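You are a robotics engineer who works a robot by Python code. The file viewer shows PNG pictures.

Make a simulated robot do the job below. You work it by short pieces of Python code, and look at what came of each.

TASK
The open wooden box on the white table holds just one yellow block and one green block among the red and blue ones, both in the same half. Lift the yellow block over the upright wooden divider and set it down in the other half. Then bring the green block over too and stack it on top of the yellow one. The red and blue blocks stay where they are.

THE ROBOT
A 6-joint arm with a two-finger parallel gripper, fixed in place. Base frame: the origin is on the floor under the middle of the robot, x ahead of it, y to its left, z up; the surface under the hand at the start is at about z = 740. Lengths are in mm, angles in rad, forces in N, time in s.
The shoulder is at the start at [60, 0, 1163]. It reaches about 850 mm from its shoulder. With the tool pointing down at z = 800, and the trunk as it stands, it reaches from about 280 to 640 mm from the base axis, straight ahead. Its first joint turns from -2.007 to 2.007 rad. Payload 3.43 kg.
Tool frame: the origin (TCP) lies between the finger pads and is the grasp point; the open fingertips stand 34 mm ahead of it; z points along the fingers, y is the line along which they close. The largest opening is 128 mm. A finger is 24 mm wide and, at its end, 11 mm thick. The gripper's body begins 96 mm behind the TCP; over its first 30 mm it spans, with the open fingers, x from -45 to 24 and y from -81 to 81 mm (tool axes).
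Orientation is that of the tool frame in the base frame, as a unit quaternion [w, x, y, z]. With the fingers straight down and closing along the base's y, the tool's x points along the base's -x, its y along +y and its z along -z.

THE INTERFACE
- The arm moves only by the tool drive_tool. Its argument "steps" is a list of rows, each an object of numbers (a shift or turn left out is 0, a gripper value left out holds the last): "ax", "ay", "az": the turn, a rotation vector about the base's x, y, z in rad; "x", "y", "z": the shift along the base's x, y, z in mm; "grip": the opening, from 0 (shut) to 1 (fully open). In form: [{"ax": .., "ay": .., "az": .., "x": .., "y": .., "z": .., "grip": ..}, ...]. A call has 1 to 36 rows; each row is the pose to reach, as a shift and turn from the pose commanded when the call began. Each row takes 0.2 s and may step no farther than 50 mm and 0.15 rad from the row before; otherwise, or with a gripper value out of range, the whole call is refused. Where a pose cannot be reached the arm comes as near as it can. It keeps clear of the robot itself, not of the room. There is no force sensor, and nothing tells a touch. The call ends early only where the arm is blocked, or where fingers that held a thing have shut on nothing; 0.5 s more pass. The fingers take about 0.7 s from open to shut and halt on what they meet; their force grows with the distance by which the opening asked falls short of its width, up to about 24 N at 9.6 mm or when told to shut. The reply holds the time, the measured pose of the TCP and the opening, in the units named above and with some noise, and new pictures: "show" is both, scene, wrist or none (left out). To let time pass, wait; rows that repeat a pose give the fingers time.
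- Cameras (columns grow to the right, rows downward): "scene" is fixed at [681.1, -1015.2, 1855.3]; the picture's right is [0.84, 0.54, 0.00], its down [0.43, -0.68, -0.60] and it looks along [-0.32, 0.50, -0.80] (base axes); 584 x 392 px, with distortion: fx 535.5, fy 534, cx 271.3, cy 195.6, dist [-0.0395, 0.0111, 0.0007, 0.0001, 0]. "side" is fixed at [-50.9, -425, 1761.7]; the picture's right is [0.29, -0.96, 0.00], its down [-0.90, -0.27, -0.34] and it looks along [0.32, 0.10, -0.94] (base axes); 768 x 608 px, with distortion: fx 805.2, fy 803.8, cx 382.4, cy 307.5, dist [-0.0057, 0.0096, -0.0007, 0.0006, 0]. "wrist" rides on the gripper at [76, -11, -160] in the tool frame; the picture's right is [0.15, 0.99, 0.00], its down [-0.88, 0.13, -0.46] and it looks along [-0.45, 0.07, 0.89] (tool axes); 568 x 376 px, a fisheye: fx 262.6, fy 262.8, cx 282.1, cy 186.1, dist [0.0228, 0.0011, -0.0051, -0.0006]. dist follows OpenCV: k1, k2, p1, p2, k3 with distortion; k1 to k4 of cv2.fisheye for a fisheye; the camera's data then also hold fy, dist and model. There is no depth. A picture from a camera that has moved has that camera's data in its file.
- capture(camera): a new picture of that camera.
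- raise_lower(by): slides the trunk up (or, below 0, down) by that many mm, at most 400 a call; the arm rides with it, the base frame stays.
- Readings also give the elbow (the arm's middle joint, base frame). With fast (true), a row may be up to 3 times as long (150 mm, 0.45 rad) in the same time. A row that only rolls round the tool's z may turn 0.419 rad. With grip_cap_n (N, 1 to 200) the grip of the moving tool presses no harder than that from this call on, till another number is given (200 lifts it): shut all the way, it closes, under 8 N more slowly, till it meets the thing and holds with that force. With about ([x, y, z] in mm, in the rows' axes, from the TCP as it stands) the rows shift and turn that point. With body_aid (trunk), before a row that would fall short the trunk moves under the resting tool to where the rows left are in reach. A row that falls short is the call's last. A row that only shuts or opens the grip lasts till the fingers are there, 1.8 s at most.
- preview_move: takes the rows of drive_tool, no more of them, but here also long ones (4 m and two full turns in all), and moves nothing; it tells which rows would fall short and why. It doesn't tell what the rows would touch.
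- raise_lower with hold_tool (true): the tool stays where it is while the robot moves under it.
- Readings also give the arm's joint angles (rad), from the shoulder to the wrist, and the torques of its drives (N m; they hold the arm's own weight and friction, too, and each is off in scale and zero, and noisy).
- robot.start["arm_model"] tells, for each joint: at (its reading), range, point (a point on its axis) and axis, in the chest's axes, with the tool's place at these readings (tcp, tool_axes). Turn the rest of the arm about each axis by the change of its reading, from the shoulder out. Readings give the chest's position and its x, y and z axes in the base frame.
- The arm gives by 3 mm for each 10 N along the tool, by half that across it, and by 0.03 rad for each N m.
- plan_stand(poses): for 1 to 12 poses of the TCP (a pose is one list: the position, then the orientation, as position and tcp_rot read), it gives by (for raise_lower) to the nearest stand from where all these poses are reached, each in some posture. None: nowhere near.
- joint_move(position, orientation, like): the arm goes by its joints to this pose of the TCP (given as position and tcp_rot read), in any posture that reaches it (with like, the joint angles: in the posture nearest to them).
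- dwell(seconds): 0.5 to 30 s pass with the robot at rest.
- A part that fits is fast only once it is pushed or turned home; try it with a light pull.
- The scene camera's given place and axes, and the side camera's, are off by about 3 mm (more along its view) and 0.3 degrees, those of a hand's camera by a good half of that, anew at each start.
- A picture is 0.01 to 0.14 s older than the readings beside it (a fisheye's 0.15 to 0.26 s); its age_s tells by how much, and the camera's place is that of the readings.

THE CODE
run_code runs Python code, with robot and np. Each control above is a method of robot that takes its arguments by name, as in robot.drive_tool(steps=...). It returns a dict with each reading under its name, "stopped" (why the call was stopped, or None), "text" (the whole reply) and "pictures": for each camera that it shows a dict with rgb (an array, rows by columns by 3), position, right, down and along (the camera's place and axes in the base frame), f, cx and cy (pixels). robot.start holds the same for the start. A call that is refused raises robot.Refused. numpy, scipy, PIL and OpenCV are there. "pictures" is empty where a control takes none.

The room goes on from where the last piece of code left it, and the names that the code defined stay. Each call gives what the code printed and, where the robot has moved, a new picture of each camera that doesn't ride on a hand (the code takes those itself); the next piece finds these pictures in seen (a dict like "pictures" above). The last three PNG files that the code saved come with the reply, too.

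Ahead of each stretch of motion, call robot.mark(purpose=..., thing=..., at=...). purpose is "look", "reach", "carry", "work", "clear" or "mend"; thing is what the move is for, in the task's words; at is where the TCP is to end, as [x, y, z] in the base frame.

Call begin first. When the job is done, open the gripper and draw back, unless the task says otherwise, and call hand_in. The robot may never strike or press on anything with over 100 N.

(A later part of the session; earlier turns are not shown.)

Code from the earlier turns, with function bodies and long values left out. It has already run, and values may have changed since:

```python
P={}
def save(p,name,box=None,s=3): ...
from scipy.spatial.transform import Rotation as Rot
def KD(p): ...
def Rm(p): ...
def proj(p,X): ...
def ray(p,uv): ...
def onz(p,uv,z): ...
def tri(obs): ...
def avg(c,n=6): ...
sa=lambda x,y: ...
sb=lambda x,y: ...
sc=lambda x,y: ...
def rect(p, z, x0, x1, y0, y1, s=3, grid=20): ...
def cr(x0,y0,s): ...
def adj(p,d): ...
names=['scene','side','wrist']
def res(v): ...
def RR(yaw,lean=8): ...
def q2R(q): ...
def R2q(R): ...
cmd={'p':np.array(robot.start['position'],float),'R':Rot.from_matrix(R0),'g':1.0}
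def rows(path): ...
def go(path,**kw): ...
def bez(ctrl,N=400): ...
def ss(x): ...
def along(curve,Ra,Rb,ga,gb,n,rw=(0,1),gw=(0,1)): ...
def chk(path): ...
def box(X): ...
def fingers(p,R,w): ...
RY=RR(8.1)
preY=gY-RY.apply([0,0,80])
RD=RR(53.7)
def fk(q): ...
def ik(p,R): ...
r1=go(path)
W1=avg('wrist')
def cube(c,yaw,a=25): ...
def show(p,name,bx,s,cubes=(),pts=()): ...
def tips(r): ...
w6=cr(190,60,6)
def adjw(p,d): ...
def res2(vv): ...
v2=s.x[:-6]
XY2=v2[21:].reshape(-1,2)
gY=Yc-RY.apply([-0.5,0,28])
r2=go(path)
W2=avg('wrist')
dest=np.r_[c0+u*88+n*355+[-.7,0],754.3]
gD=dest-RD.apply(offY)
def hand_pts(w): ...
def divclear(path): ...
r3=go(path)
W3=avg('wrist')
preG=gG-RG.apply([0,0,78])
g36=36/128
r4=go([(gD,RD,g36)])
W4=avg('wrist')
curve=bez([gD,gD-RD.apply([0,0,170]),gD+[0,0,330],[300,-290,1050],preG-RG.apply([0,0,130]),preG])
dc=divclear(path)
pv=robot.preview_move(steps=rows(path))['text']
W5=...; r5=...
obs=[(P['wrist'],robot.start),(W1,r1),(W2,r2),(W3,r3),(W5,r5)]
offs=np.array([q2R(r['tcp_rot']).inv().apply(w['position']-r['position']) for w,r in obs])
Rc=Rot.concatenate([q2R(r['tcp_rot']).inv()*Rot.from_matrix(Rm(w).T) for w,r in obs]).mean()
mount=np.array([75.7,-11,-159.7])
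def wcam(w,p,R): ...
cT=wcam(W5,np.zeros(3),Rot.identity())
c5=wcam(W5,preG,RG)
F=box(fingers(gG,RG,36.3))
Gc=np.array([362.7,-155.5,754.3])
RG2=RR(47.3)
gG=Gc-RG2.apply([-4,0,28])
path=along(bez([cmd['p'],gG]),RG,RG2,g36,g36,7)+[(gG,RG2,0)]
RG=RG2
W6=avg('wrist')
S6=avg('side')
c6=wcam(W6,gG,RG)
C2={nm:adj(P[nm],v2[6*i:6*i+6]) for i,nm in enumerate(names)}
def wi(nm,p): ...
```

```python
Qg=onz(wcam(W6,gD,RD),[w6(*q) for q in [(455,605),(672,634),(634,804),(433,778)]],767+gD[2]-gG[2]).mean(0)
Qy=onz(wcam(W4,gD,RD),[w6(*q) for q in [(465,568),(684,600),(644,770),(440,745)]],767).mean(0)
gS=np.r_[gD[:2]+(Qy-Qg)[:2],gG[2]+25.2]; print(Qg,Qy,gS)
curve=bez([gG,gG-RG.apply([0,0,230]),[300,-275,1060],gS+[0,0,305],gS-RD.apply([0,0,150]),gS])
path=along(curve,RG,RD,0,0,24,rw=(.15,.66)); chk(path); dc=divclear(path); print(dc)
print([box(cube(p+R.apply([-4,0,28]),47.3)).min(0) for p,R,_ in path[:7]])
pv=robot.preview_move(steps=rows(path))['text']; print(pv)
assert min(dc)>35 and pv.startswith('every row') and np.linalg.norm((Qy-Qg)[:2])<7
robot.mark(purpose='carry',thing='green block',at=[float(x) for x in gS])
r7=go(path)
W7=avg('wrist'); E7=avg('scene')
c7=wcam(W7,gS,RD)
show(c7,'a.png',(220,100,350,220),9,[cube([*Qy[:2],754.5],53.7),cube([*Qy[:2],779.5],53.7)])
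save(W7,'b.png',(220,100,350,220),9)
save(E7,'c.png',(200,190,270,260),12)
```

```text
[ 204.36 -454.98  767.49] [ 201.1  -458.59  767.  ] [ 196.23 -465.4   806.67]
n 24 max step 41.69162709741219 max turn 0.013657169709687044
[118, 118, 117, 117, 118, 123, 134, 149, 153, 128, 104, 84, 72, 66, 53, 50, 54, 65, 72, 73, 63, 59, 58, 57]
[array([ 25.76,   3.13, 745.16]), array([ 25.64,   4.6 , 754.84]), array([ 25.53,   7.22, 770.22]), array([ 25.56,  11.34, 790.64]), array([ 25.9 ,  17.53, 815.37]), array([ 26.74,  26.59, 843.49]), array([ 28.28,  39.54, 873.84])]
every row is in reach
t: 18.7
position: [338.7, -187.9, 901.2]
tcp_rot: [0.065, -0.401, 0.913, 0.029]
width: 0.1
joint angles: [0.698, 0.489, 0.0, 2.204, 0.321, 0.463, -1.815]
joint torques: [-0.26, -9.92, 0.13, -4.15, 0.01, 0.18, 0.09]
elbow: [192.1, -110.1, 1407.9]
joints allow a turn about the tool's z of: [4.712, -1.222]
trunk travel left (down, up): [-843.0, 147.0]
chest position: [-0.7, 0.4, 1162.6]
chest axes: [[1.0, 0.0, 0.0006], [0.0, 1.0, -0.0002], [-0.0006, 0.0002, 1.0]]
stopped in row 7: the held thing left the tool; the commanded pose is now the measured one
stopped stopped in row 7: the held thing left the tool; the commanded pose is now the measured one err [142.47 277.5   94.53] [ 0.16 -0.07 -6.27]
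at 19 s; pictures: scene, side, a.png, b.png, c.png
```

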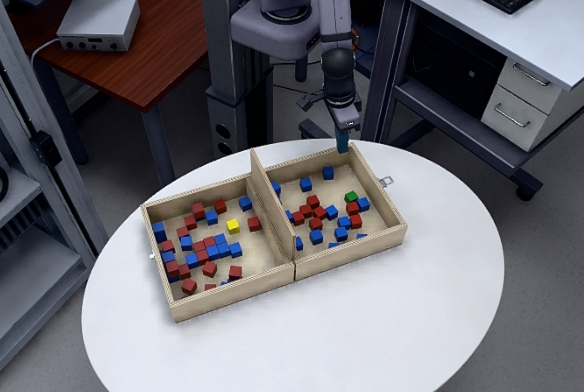

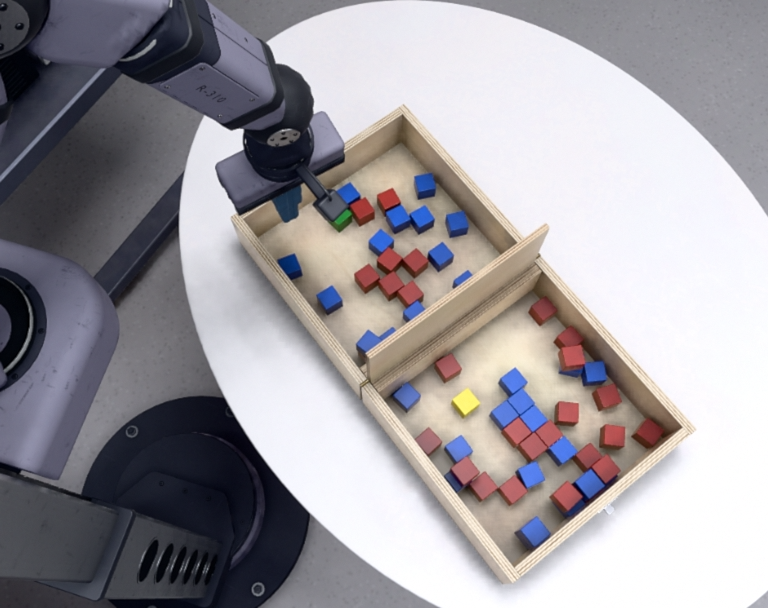

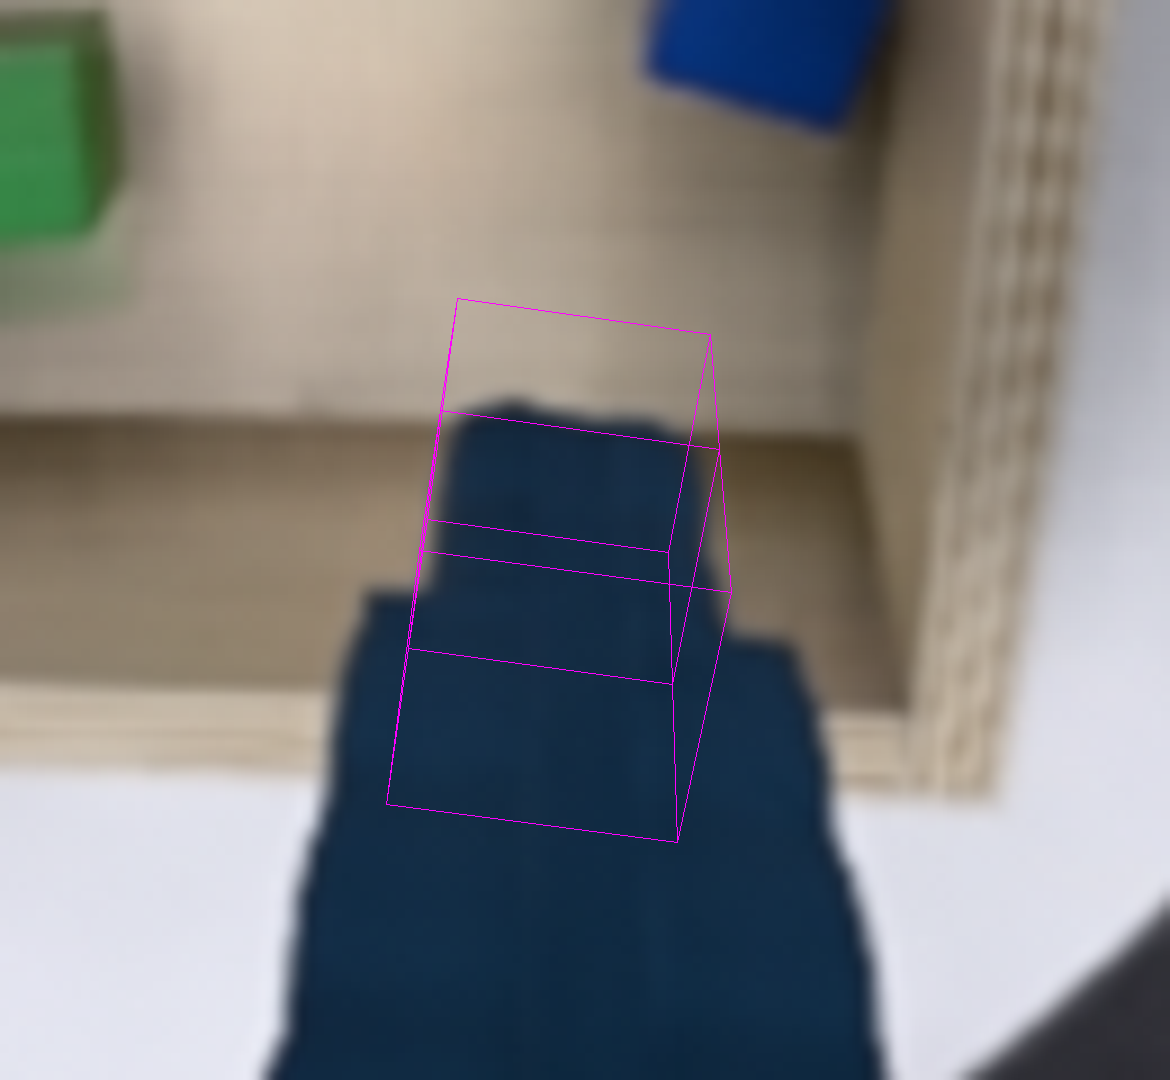

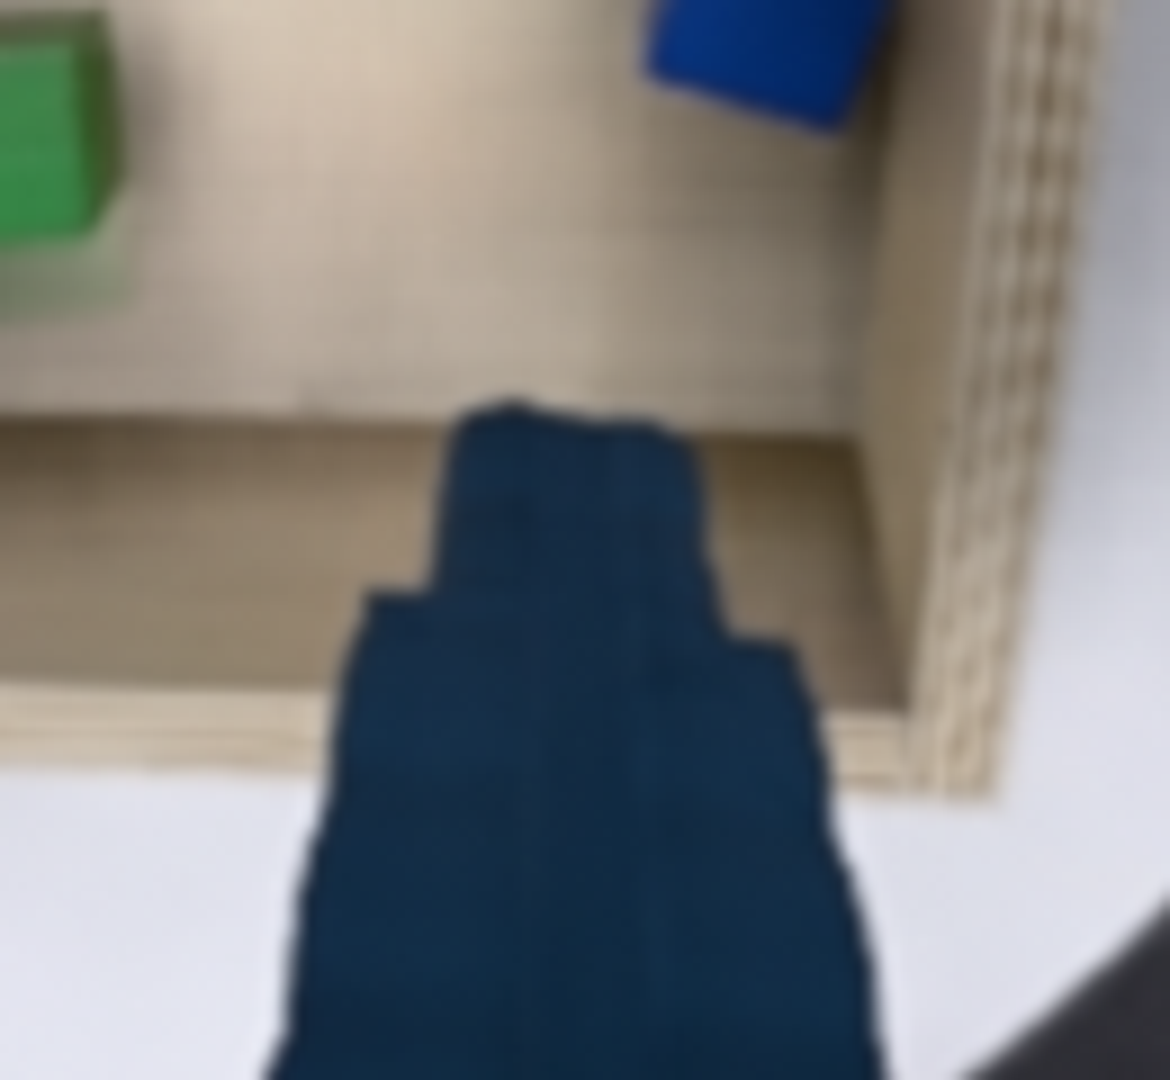

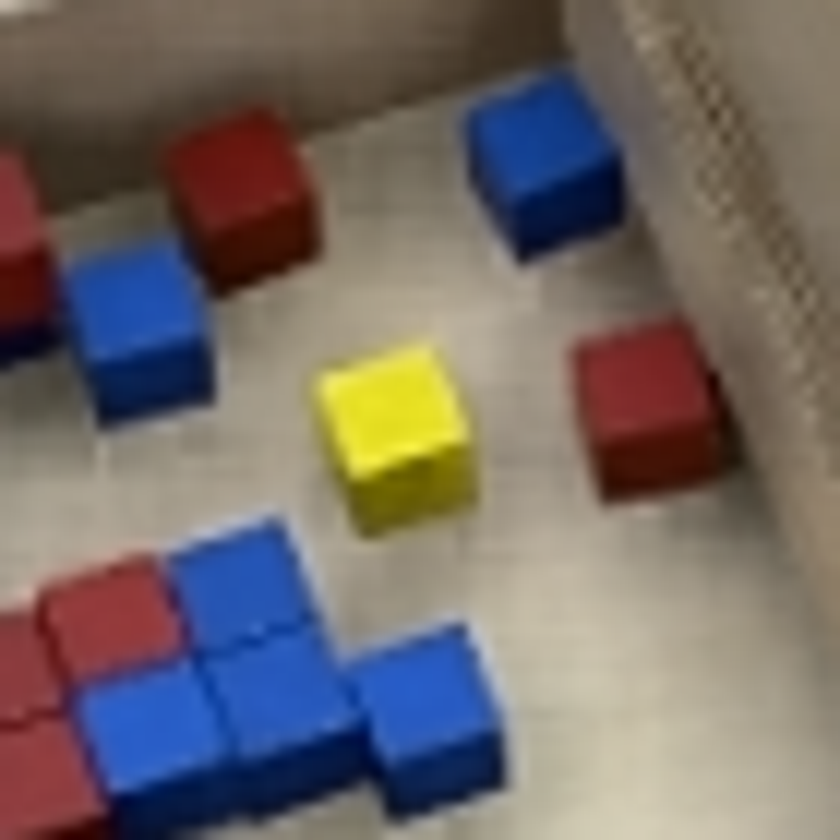

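```python
W8=avg('wrist'); S8=avg('side'); E8=avg('scene')
W8b=avg('wrist'); print(np.abs(W8['rgb'].astype(int)-W8b['rgb']).max())
print(fk(r7['joint angles'])[0],r7['position'],W8['position']-q2R(r7['tcp_rot']).apply(mount),W7['position']-q2R(r7['tcp_rot']).apply(mount))
save(W8b,'a.png',(140,30,350,200),6)
a=np.hstack([P['scene']['rgb'][150:250,290:400],E8['rgb'][150:250,290:400]]); save(a,'b.png',None,6)
a=np.hstack([P['side']['rgb'][160:320,270:440],S8['rgb'][160:320,270:440]]); save(a,'c.png',None,4.5)
```

```text
11
[ 339.27 -187.37  901.8 ] [338.7, -187.9, 901.2] [ 338.95 -188.69  901.18] [ 338.85 -188.56  901.3 ]
at 19 s; pictures: a.png, b.png, c.png
```

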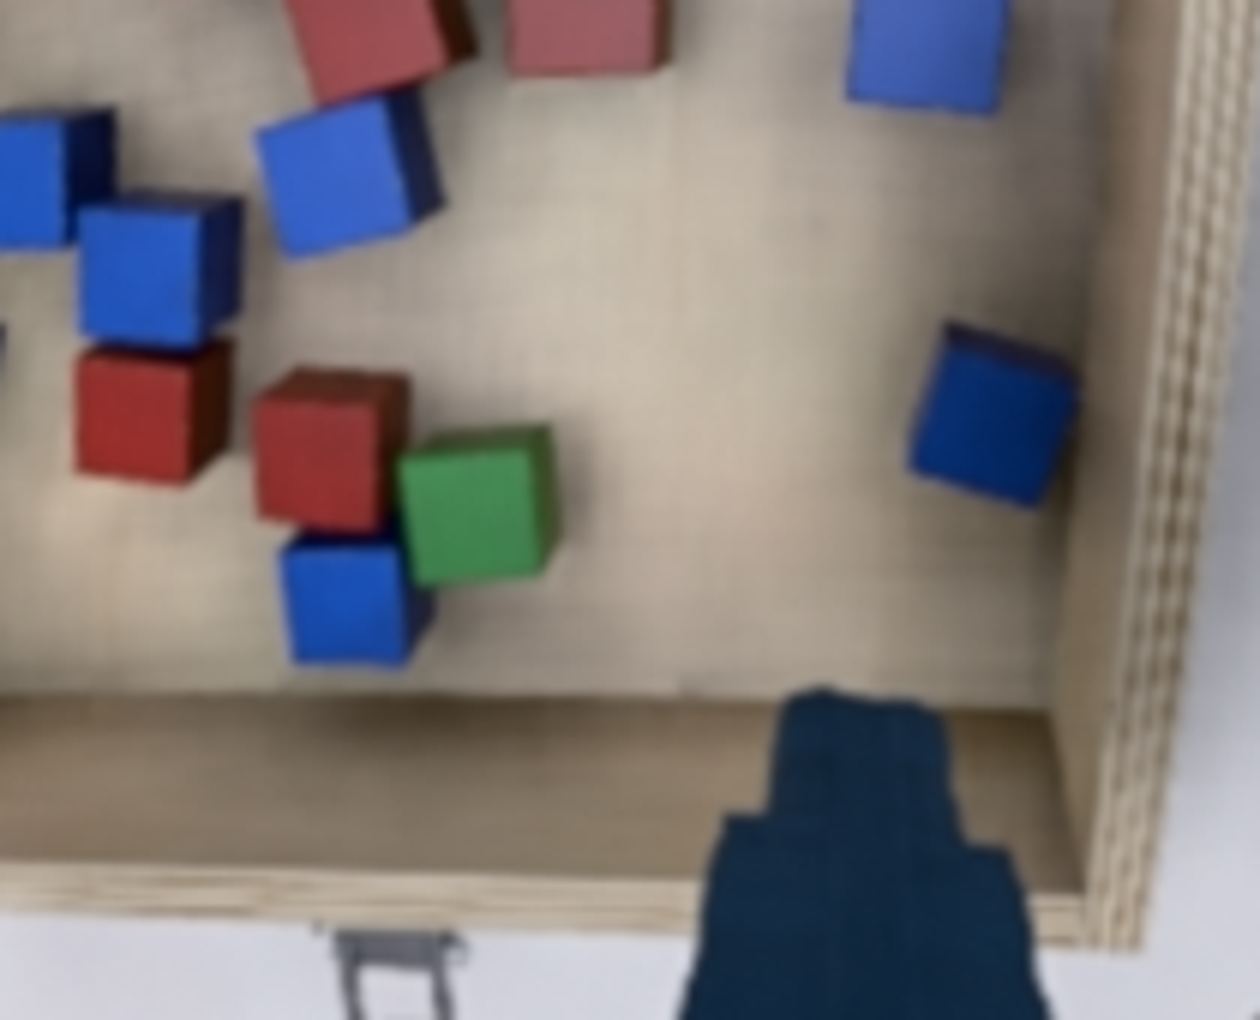

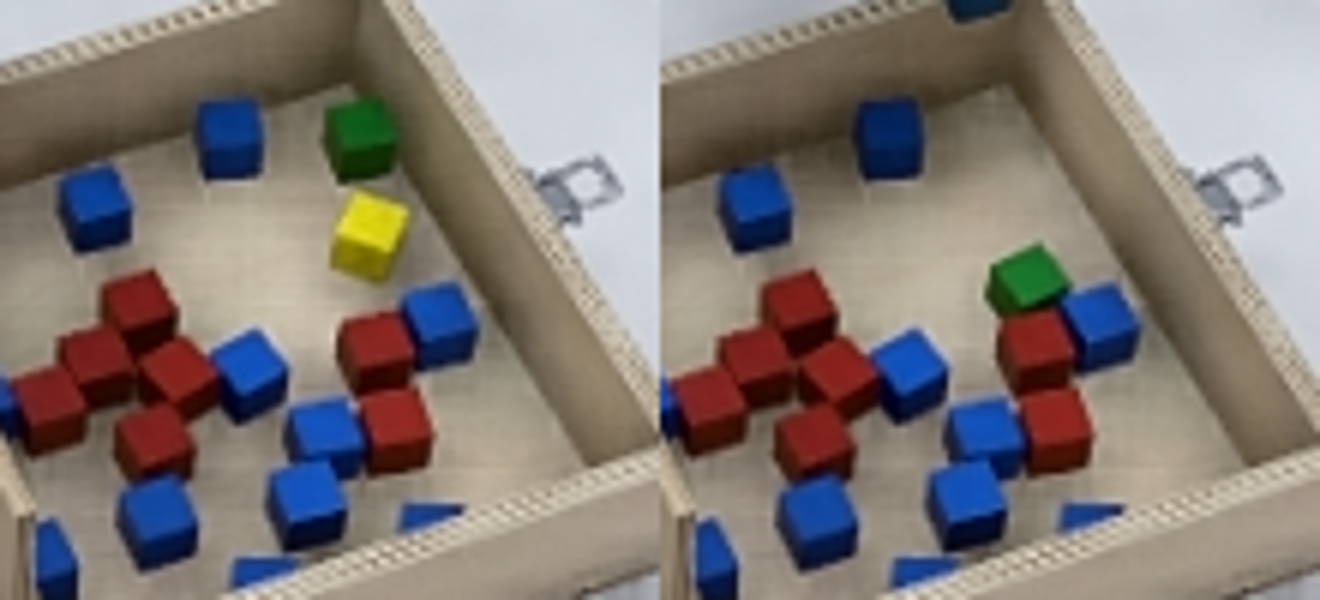

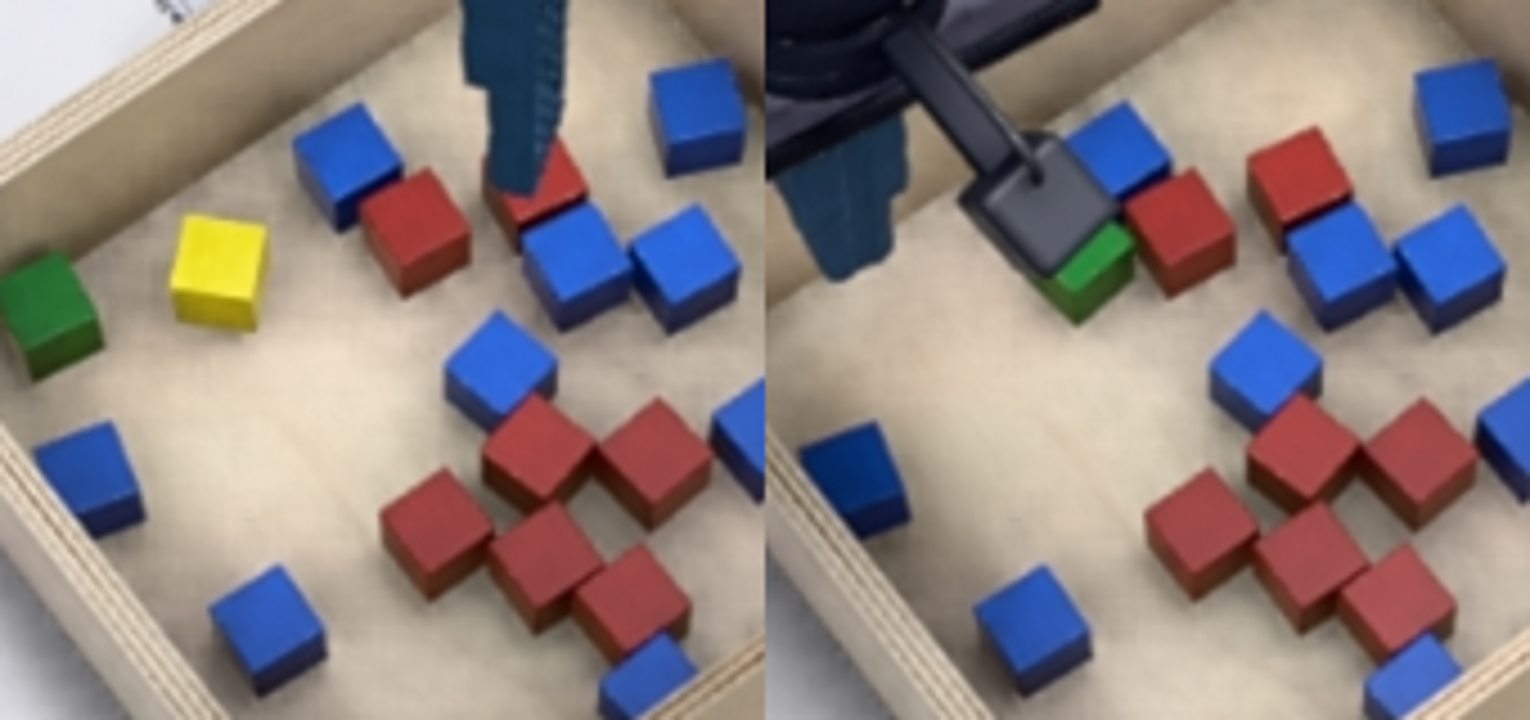

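```python
R7=RR(47.5,8.0); print(np.degrees((q2R(r7['tcp_rot'])*R7.inv()).as_rotvec()))
cmd['p']=np.array([339.0,-188.0,901.4]); cmd['R']=R7; cmd['g']=0
w8=cr(140,30,6); c8=wcam(W8b,cmd['p'],R7)
QQ={}
for nm,qq in [('green',[(398,460),(527,445),(541,572),(416,588)]),('red',[(254,400),(377,404),(378,532),(258,519)]),('blue',[(281,548),(399,544),(407,665),(294,662)]),('blue2',[(255,132),(387,95),(412,228),(287,259)])]:
    Q=onz(c8,[w8(*q) for q in qq],767); QQ[nm]=Q; d=np.roll(Q,-1,0)-Q; print(nm,Q.mean(0),box(Q.mean(0)),np.linalg.norm(d,axis=1),np.degrees(np.arctan2(d[:,1],d[:,0]))%90); print(box(Q)[:,:2].tolist())
print(XY2[[12,11]], box(onz(c8,[w8(1085,893),w8(10,858)],814.8)))
G2=QQ['green'].mean(0)-[0,0,12.5]
show(c8,'a.png',(170,75,260,150),12,[cube(G2,60)])
show(wi('scene',E8),'b.png',(330,180,380,225),18,[cube(G2,60),cube(QQ['red'].mean(0)-[0,0,12.5],47)])
save(rect(c8,767,330,490,-320,-150,6,20),'c.png',None,1)
```

```text
[ 0.15 -0.08 -0.07]
green [ 403.79 -229.18  767.  ] [[116.35  52.02 767.  ]] [25.66 25.9  25.86 26.67] [60.1  56.85 61.79 56.52]
[[129.77932731881435, 63.79089158531633], [104.28326855945515, 66.5070081394766], [102.86826656120958, 40.64061422521611], [128.47613007863598, 37.14330231582313]]
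red [ 421.58 -256.02  767.  ] [[146.58  63.29 767.  ]] [24.96 26.11 25.14 24.61] [50.14 48.96 46.71 48.58]
[[157.94438824221498, 76.75566621268727], [133.02970804890825, 75.06724972739818], [135.19499282133663, 49.05827352921584], [160.14604450736113, 52.25886588447123]]
blue [ 437.13 -230.36  767.  ] [[143.93  33.38 767.  ]] [24.9  26.3  24.54 25.18] [55.21 51.71 52.65 52.42]
[[156.00455988204195, 45.98601919481994], [131.11358308851678, 46.50051340435673], [132.0328928561412, 20.225208854518137], [156.57300328680805, 20.814084372014523]]
blue2 [ 382.11 -295.54  767.  ] [[138.15 118.46 767.  ]] [25.96 24.9  24.98 24.67] [65.06 61.65 64.63 63.91]
[[152.82801238022185, 128.2225260228414], [127.37574321752697, 133.1929548833974], [123.93710327277758, 108.51237510081889], [148.46132754727338, 103.91447379700358]]
[[ 422.24 -255.08]
 [ 437.39 -228.37]] [[ -1.5    2.17 814.8 ]
 [204.57   1.95 814.8 ]]
at 19 s; pictures: a.png, b.png, c.png
```

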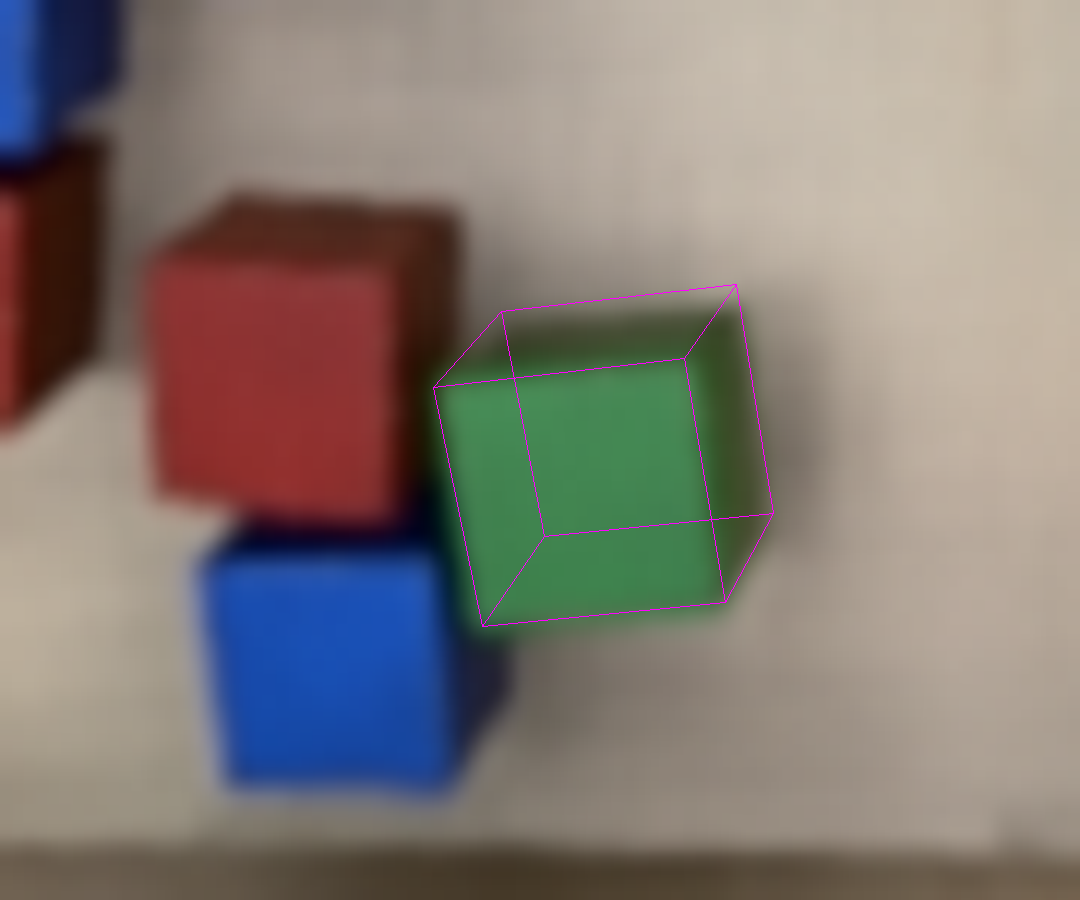

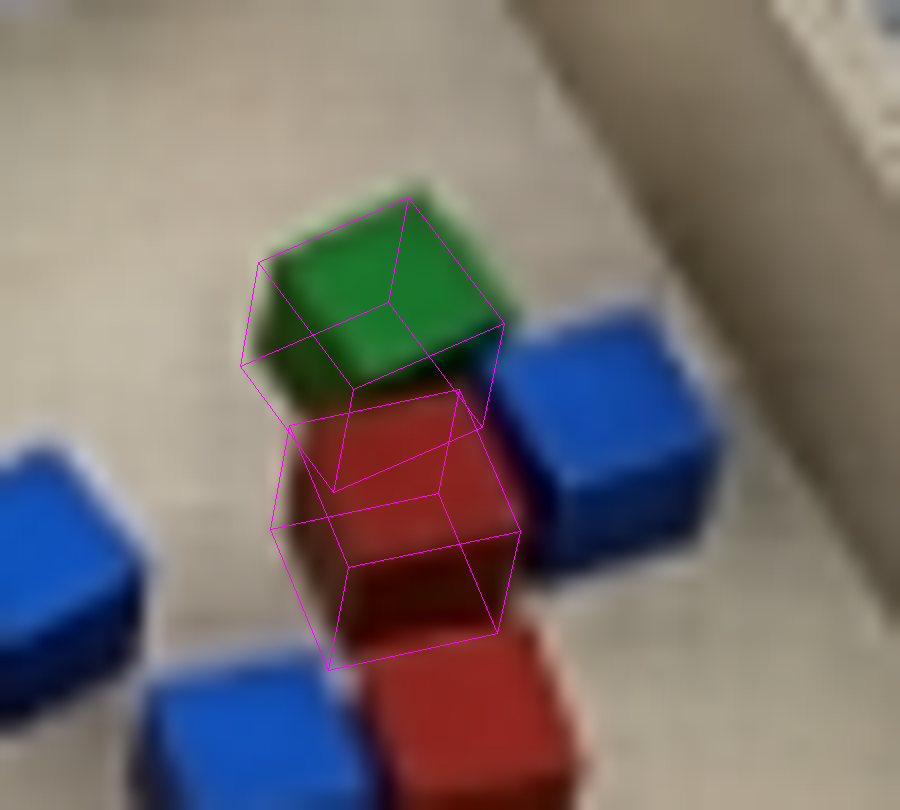

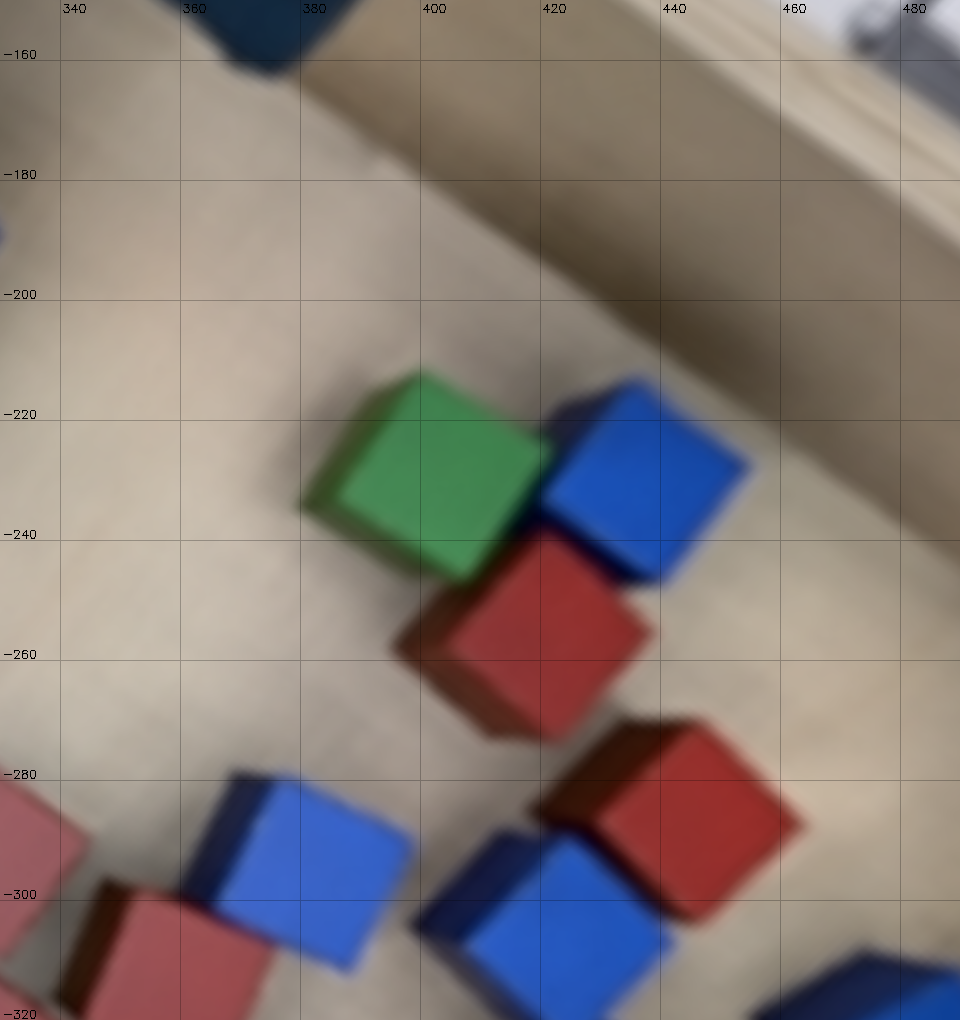

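```python
RG3=RR(-31,0); gG3=np.array([403.3,-228.9,754.5])-RG3.apply([-1,0,25]); pre3=gG3+[0,0,55]
g40=40/128
curve=bez([cmd['p'],pre3+[-15,8,62],pre3+[0,0,35],pre3])
path=along(curve,cmd['R'],RG3,0,g40,15,gw=(-.25,.5)); chk(path); print(divclear(path))
print(ik(gG3,RG3))
pv=robot.preview_move(steps=rows(path+[(gG3,RG3,g40)]))['text']; print(pv); assert pv.startswith('every row')
robot.mark(purpose='mend',thing='green block',at=[float(x) for x in gG3])
r9=go(path)
W9=avg('wrist'); S9=avg('side'); E9=avg('scene')
c9=wcam(W9,pre3,RG3)
show(c9,'a.png',(220,80,350,200),9,[cube(G2,59)])
save(W9,'b.png',(220,80,350,200),9)
save(S9,'c.png',(290,160,400,260),9)
```

```text
n 15 max step 11.313730636656953 max turn 0.1373996967396399
[141, 141, 142, 142, 144, 146, 145, 140, 135, 132, 130, 130, 131, 131, 131]
(array([ 0.59,  0.98,  0.  ,  1.78,  0.  ,  0.38, -0.05]), np.float64(0.0))
every row is in reach
t: 22.2
position: [402.6, -228.9, 834.1]
tcp_rot: [0.002, 0.268, 0.963, -0.001]
width: 39.9
joint angles: [0.59, 0.82, 0.0, 1.847, 0.002, 0.471, -0.049]
joint torques: [-0.39, -13.06, 0.2, -4.37, -0.02, 0.17, 0.08]
elbow: [260.9, -132.9, 1339.7]
joints allow a turn about the tool's z of: [2.967, -2.967]
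trunk travel left (down, up): [-843.0, 147.0]
chest position: [-0.8, 0.1, 1162.2]
chest axes: [[1.0, 0.0, 0.0], [0.0, 1.0, 0.0], [0.0, 0.0, 1.0]]
stopped None err [ 0.16 -0.52 -0.4 ] [-0.17 -0.19 -0.1 ]
at 22 s; pictures: scene, side, a.png, b.png, c.png
```

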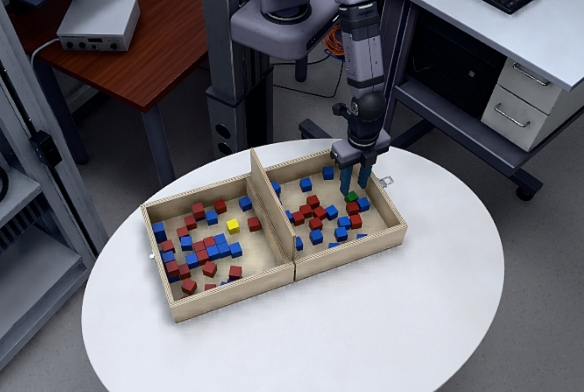

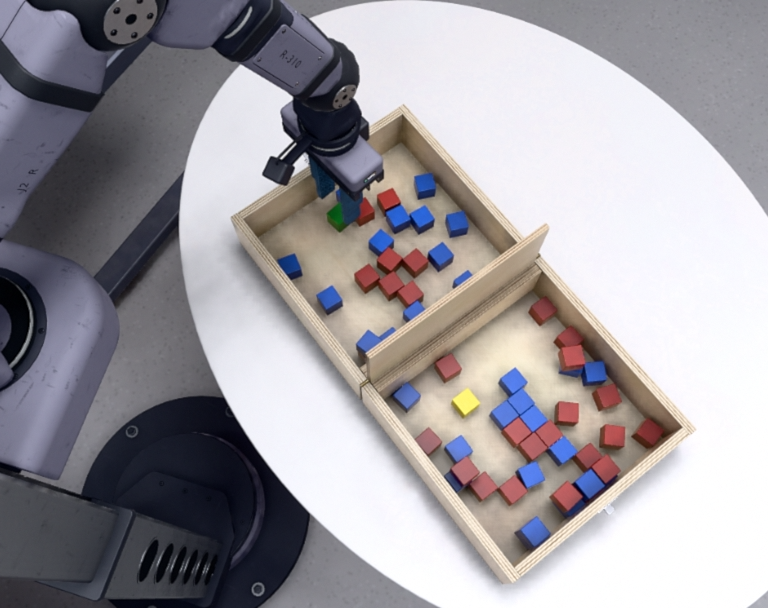

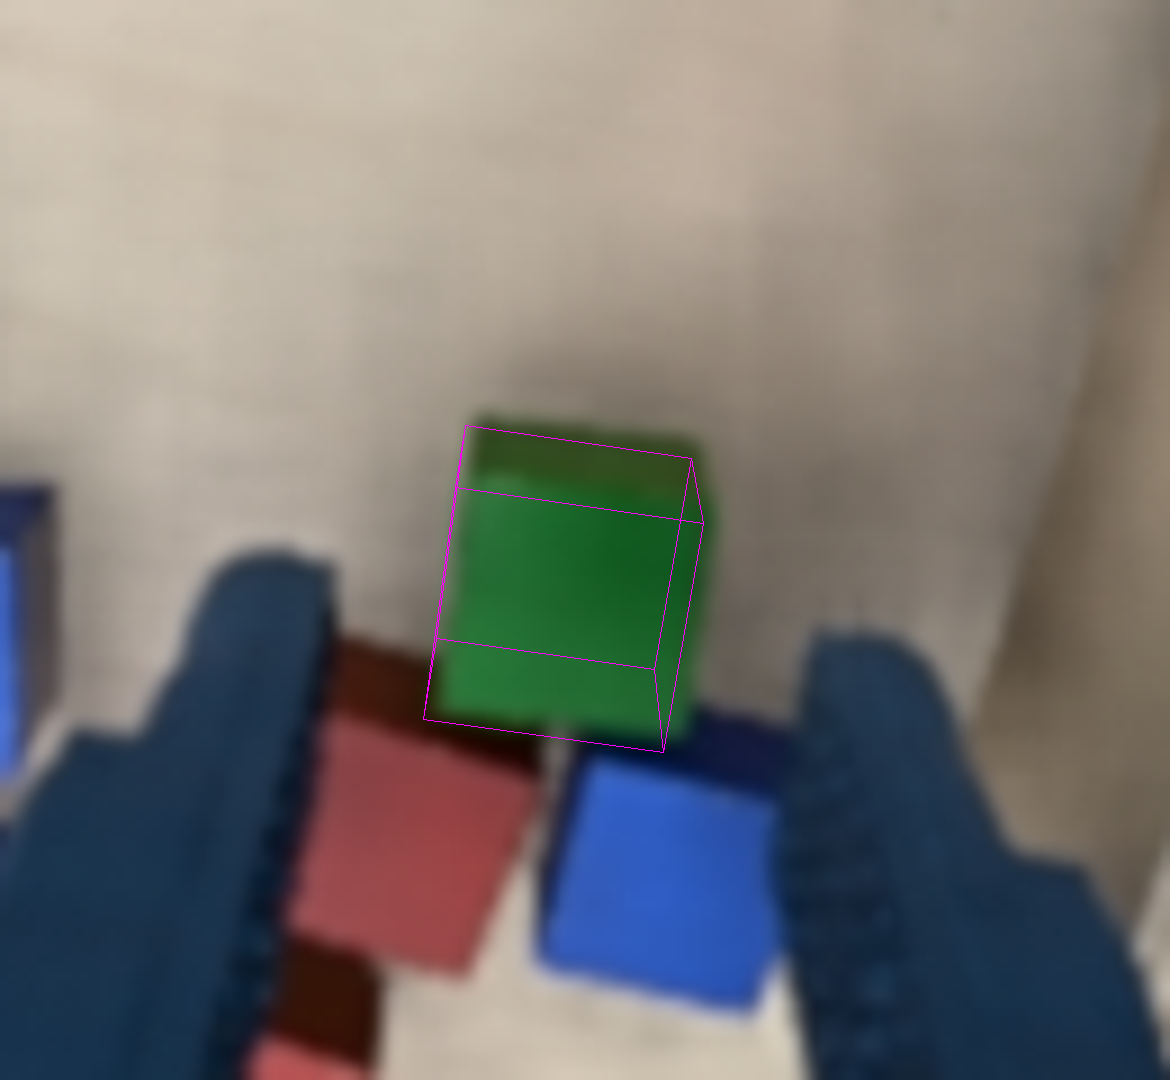

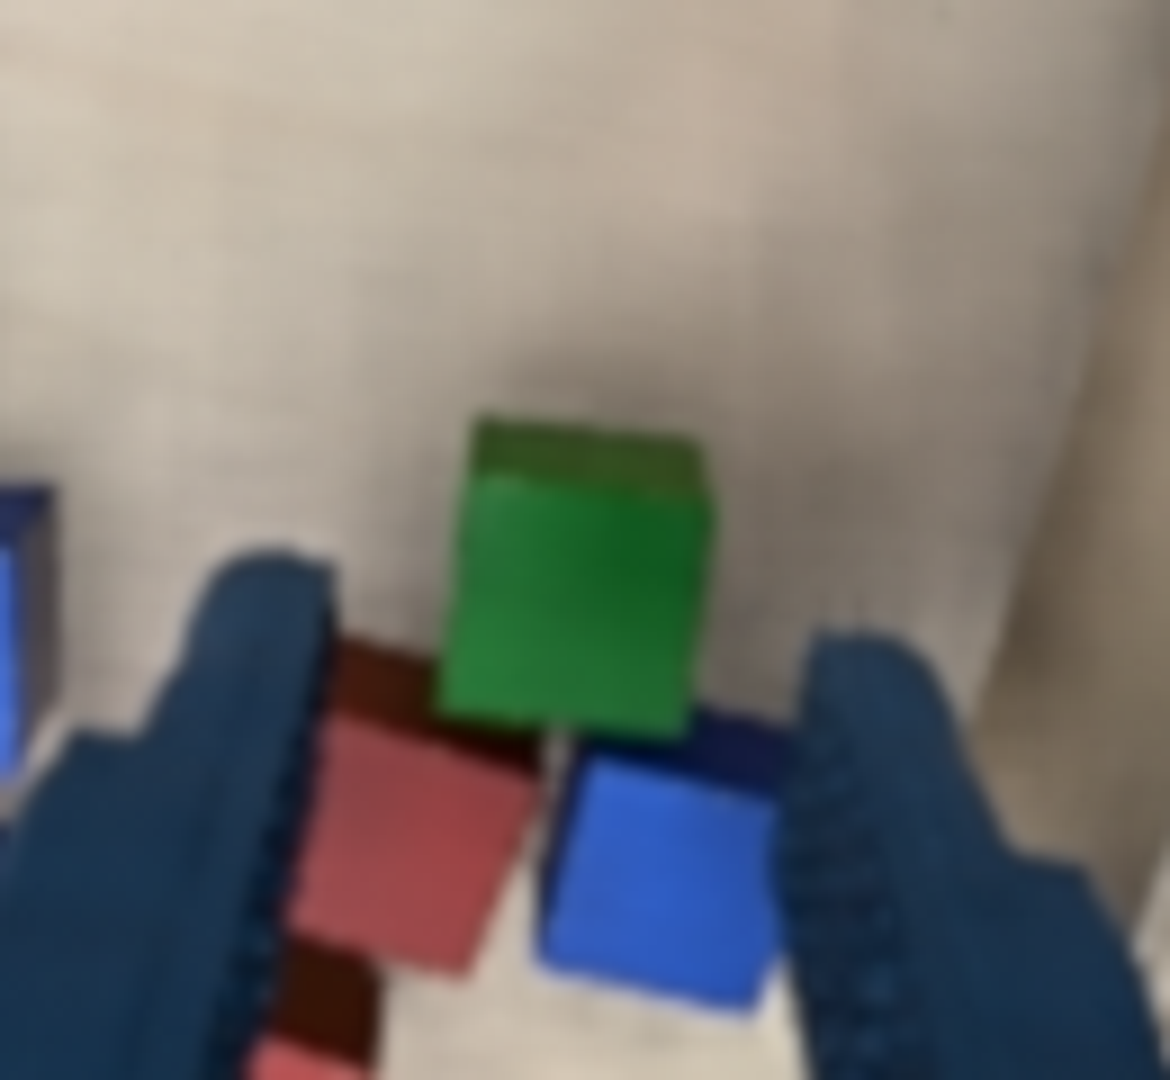

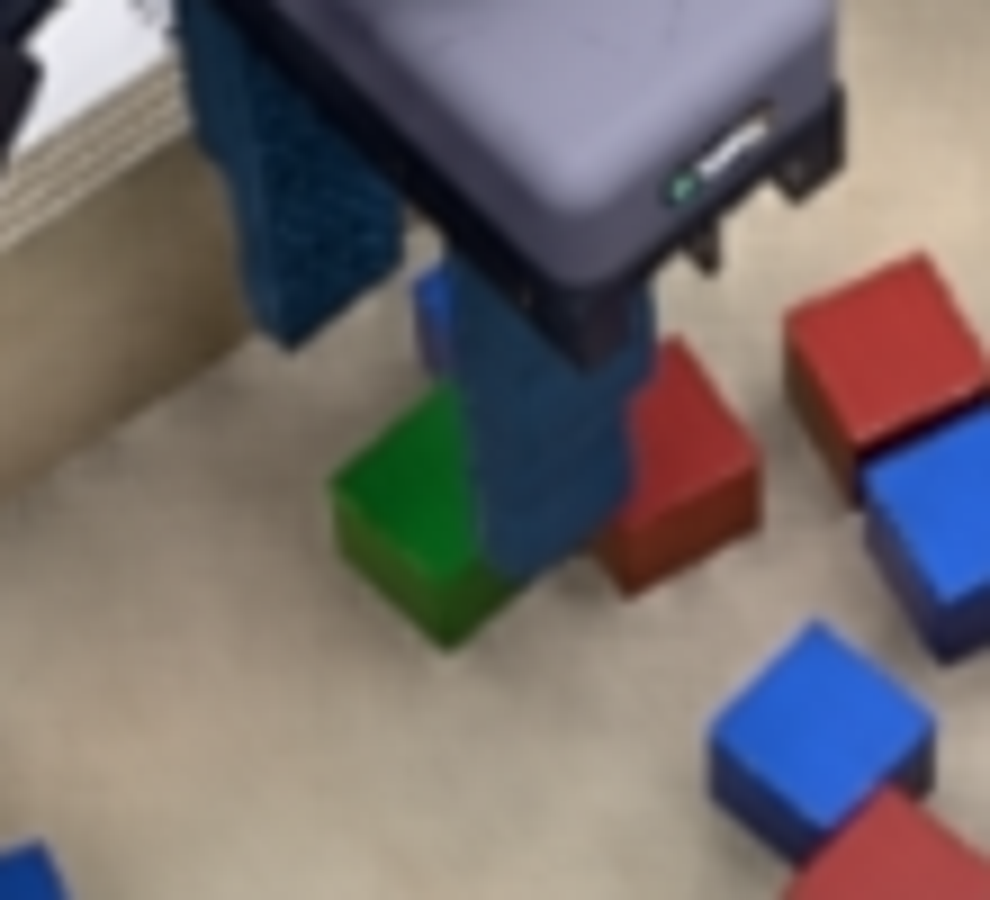

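```python
w9=cr(220,80,9)
Q=onz(c9,[w9(*q) for q in [(468,472),(720,502),(687,738),(437,708)]],767); d=np.roll(Q,-1,0)-Q
ang=np.degrees(np.arctan2(d[:,1],d[:,0]))%90; print(Q.mean(0),np.linalg.norm(d,axis=1),ang)
RG4=RR(ang.mean()-90,0); G3=Q.mean(0)-[0,0,12.5]
gG4=G3-RG4.apply([-0.8,-0.5,25])
nb=onz(c9,[w9(*q) for q in [(330,712),(541,782),(590,757),(775,800)]],767); print('neighbours in tool',RG4.inv().apply(nb-gG4))
assert np.linalg.norm(gG4-gG3)<4 and (RG4.inv().apply(nb-gG4)[:,0]<-14).all()
path=along(bez([cmd['p'],gG4+[0,0,30],gG4]),RG3,RG4,g40,g40,5,rw=(0,.6))+[(gG4,RG4,0)]
r10=go(path)
W10=avg('wrist'); c10=wcam(W10,gG4,RG4)
show(c10,'a.png',(220,100,350,220),9,[cube(G3,ang.mean())])
save(W10,'b.png',(220,100,350,220),9)
save(avg('side'),'c.png',(290,160,400,260),9)
```

```text
[ 402.96 -226.97  767.  ] [25.2  25.52 26.   25.36] [60.43 61.12 60.07 59.32]
neighbours in tool [[-15.24 -24.44  12.5 ]
 [-20.36  -1.88  12.5 ]
 [-16.93   2.82  12.5 ]
 [-19.28  22.68  12.5 ]]
t: 24.1
position: [403.8, -227.8, 780.6]
tcp_rot: [0.001, 0.258, 0.966, -0.001]
width: 24.7
joint angles: [0.585, 0.976, 0.0, 1.784, 0.0, 0.38, -0.065]
joint torques: [-0.08, -12.51, 0.06, -3.13, 0.07, 0.13, 0.06]
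elbow: [278.8, -142.7, 1298.6]
joints allow a turn about the tool's z of: [2.967, -2.967]
trunk travel left (down, up): [-843.0, 147.0]
chest position: [-1.0, 0.2, 1162.2]
chest axes: [[1.0, 0.0, 0.0002], [0.0, 1.0, -0.0001], [-0.0002, 0.0001, 1.0]]
stopped None err [ 1.28 -1.66  1.1 ] [-0.14 -0.08 -0.14]
at 24 s; pictures: scene, side, a.png, b.png, c.png
```

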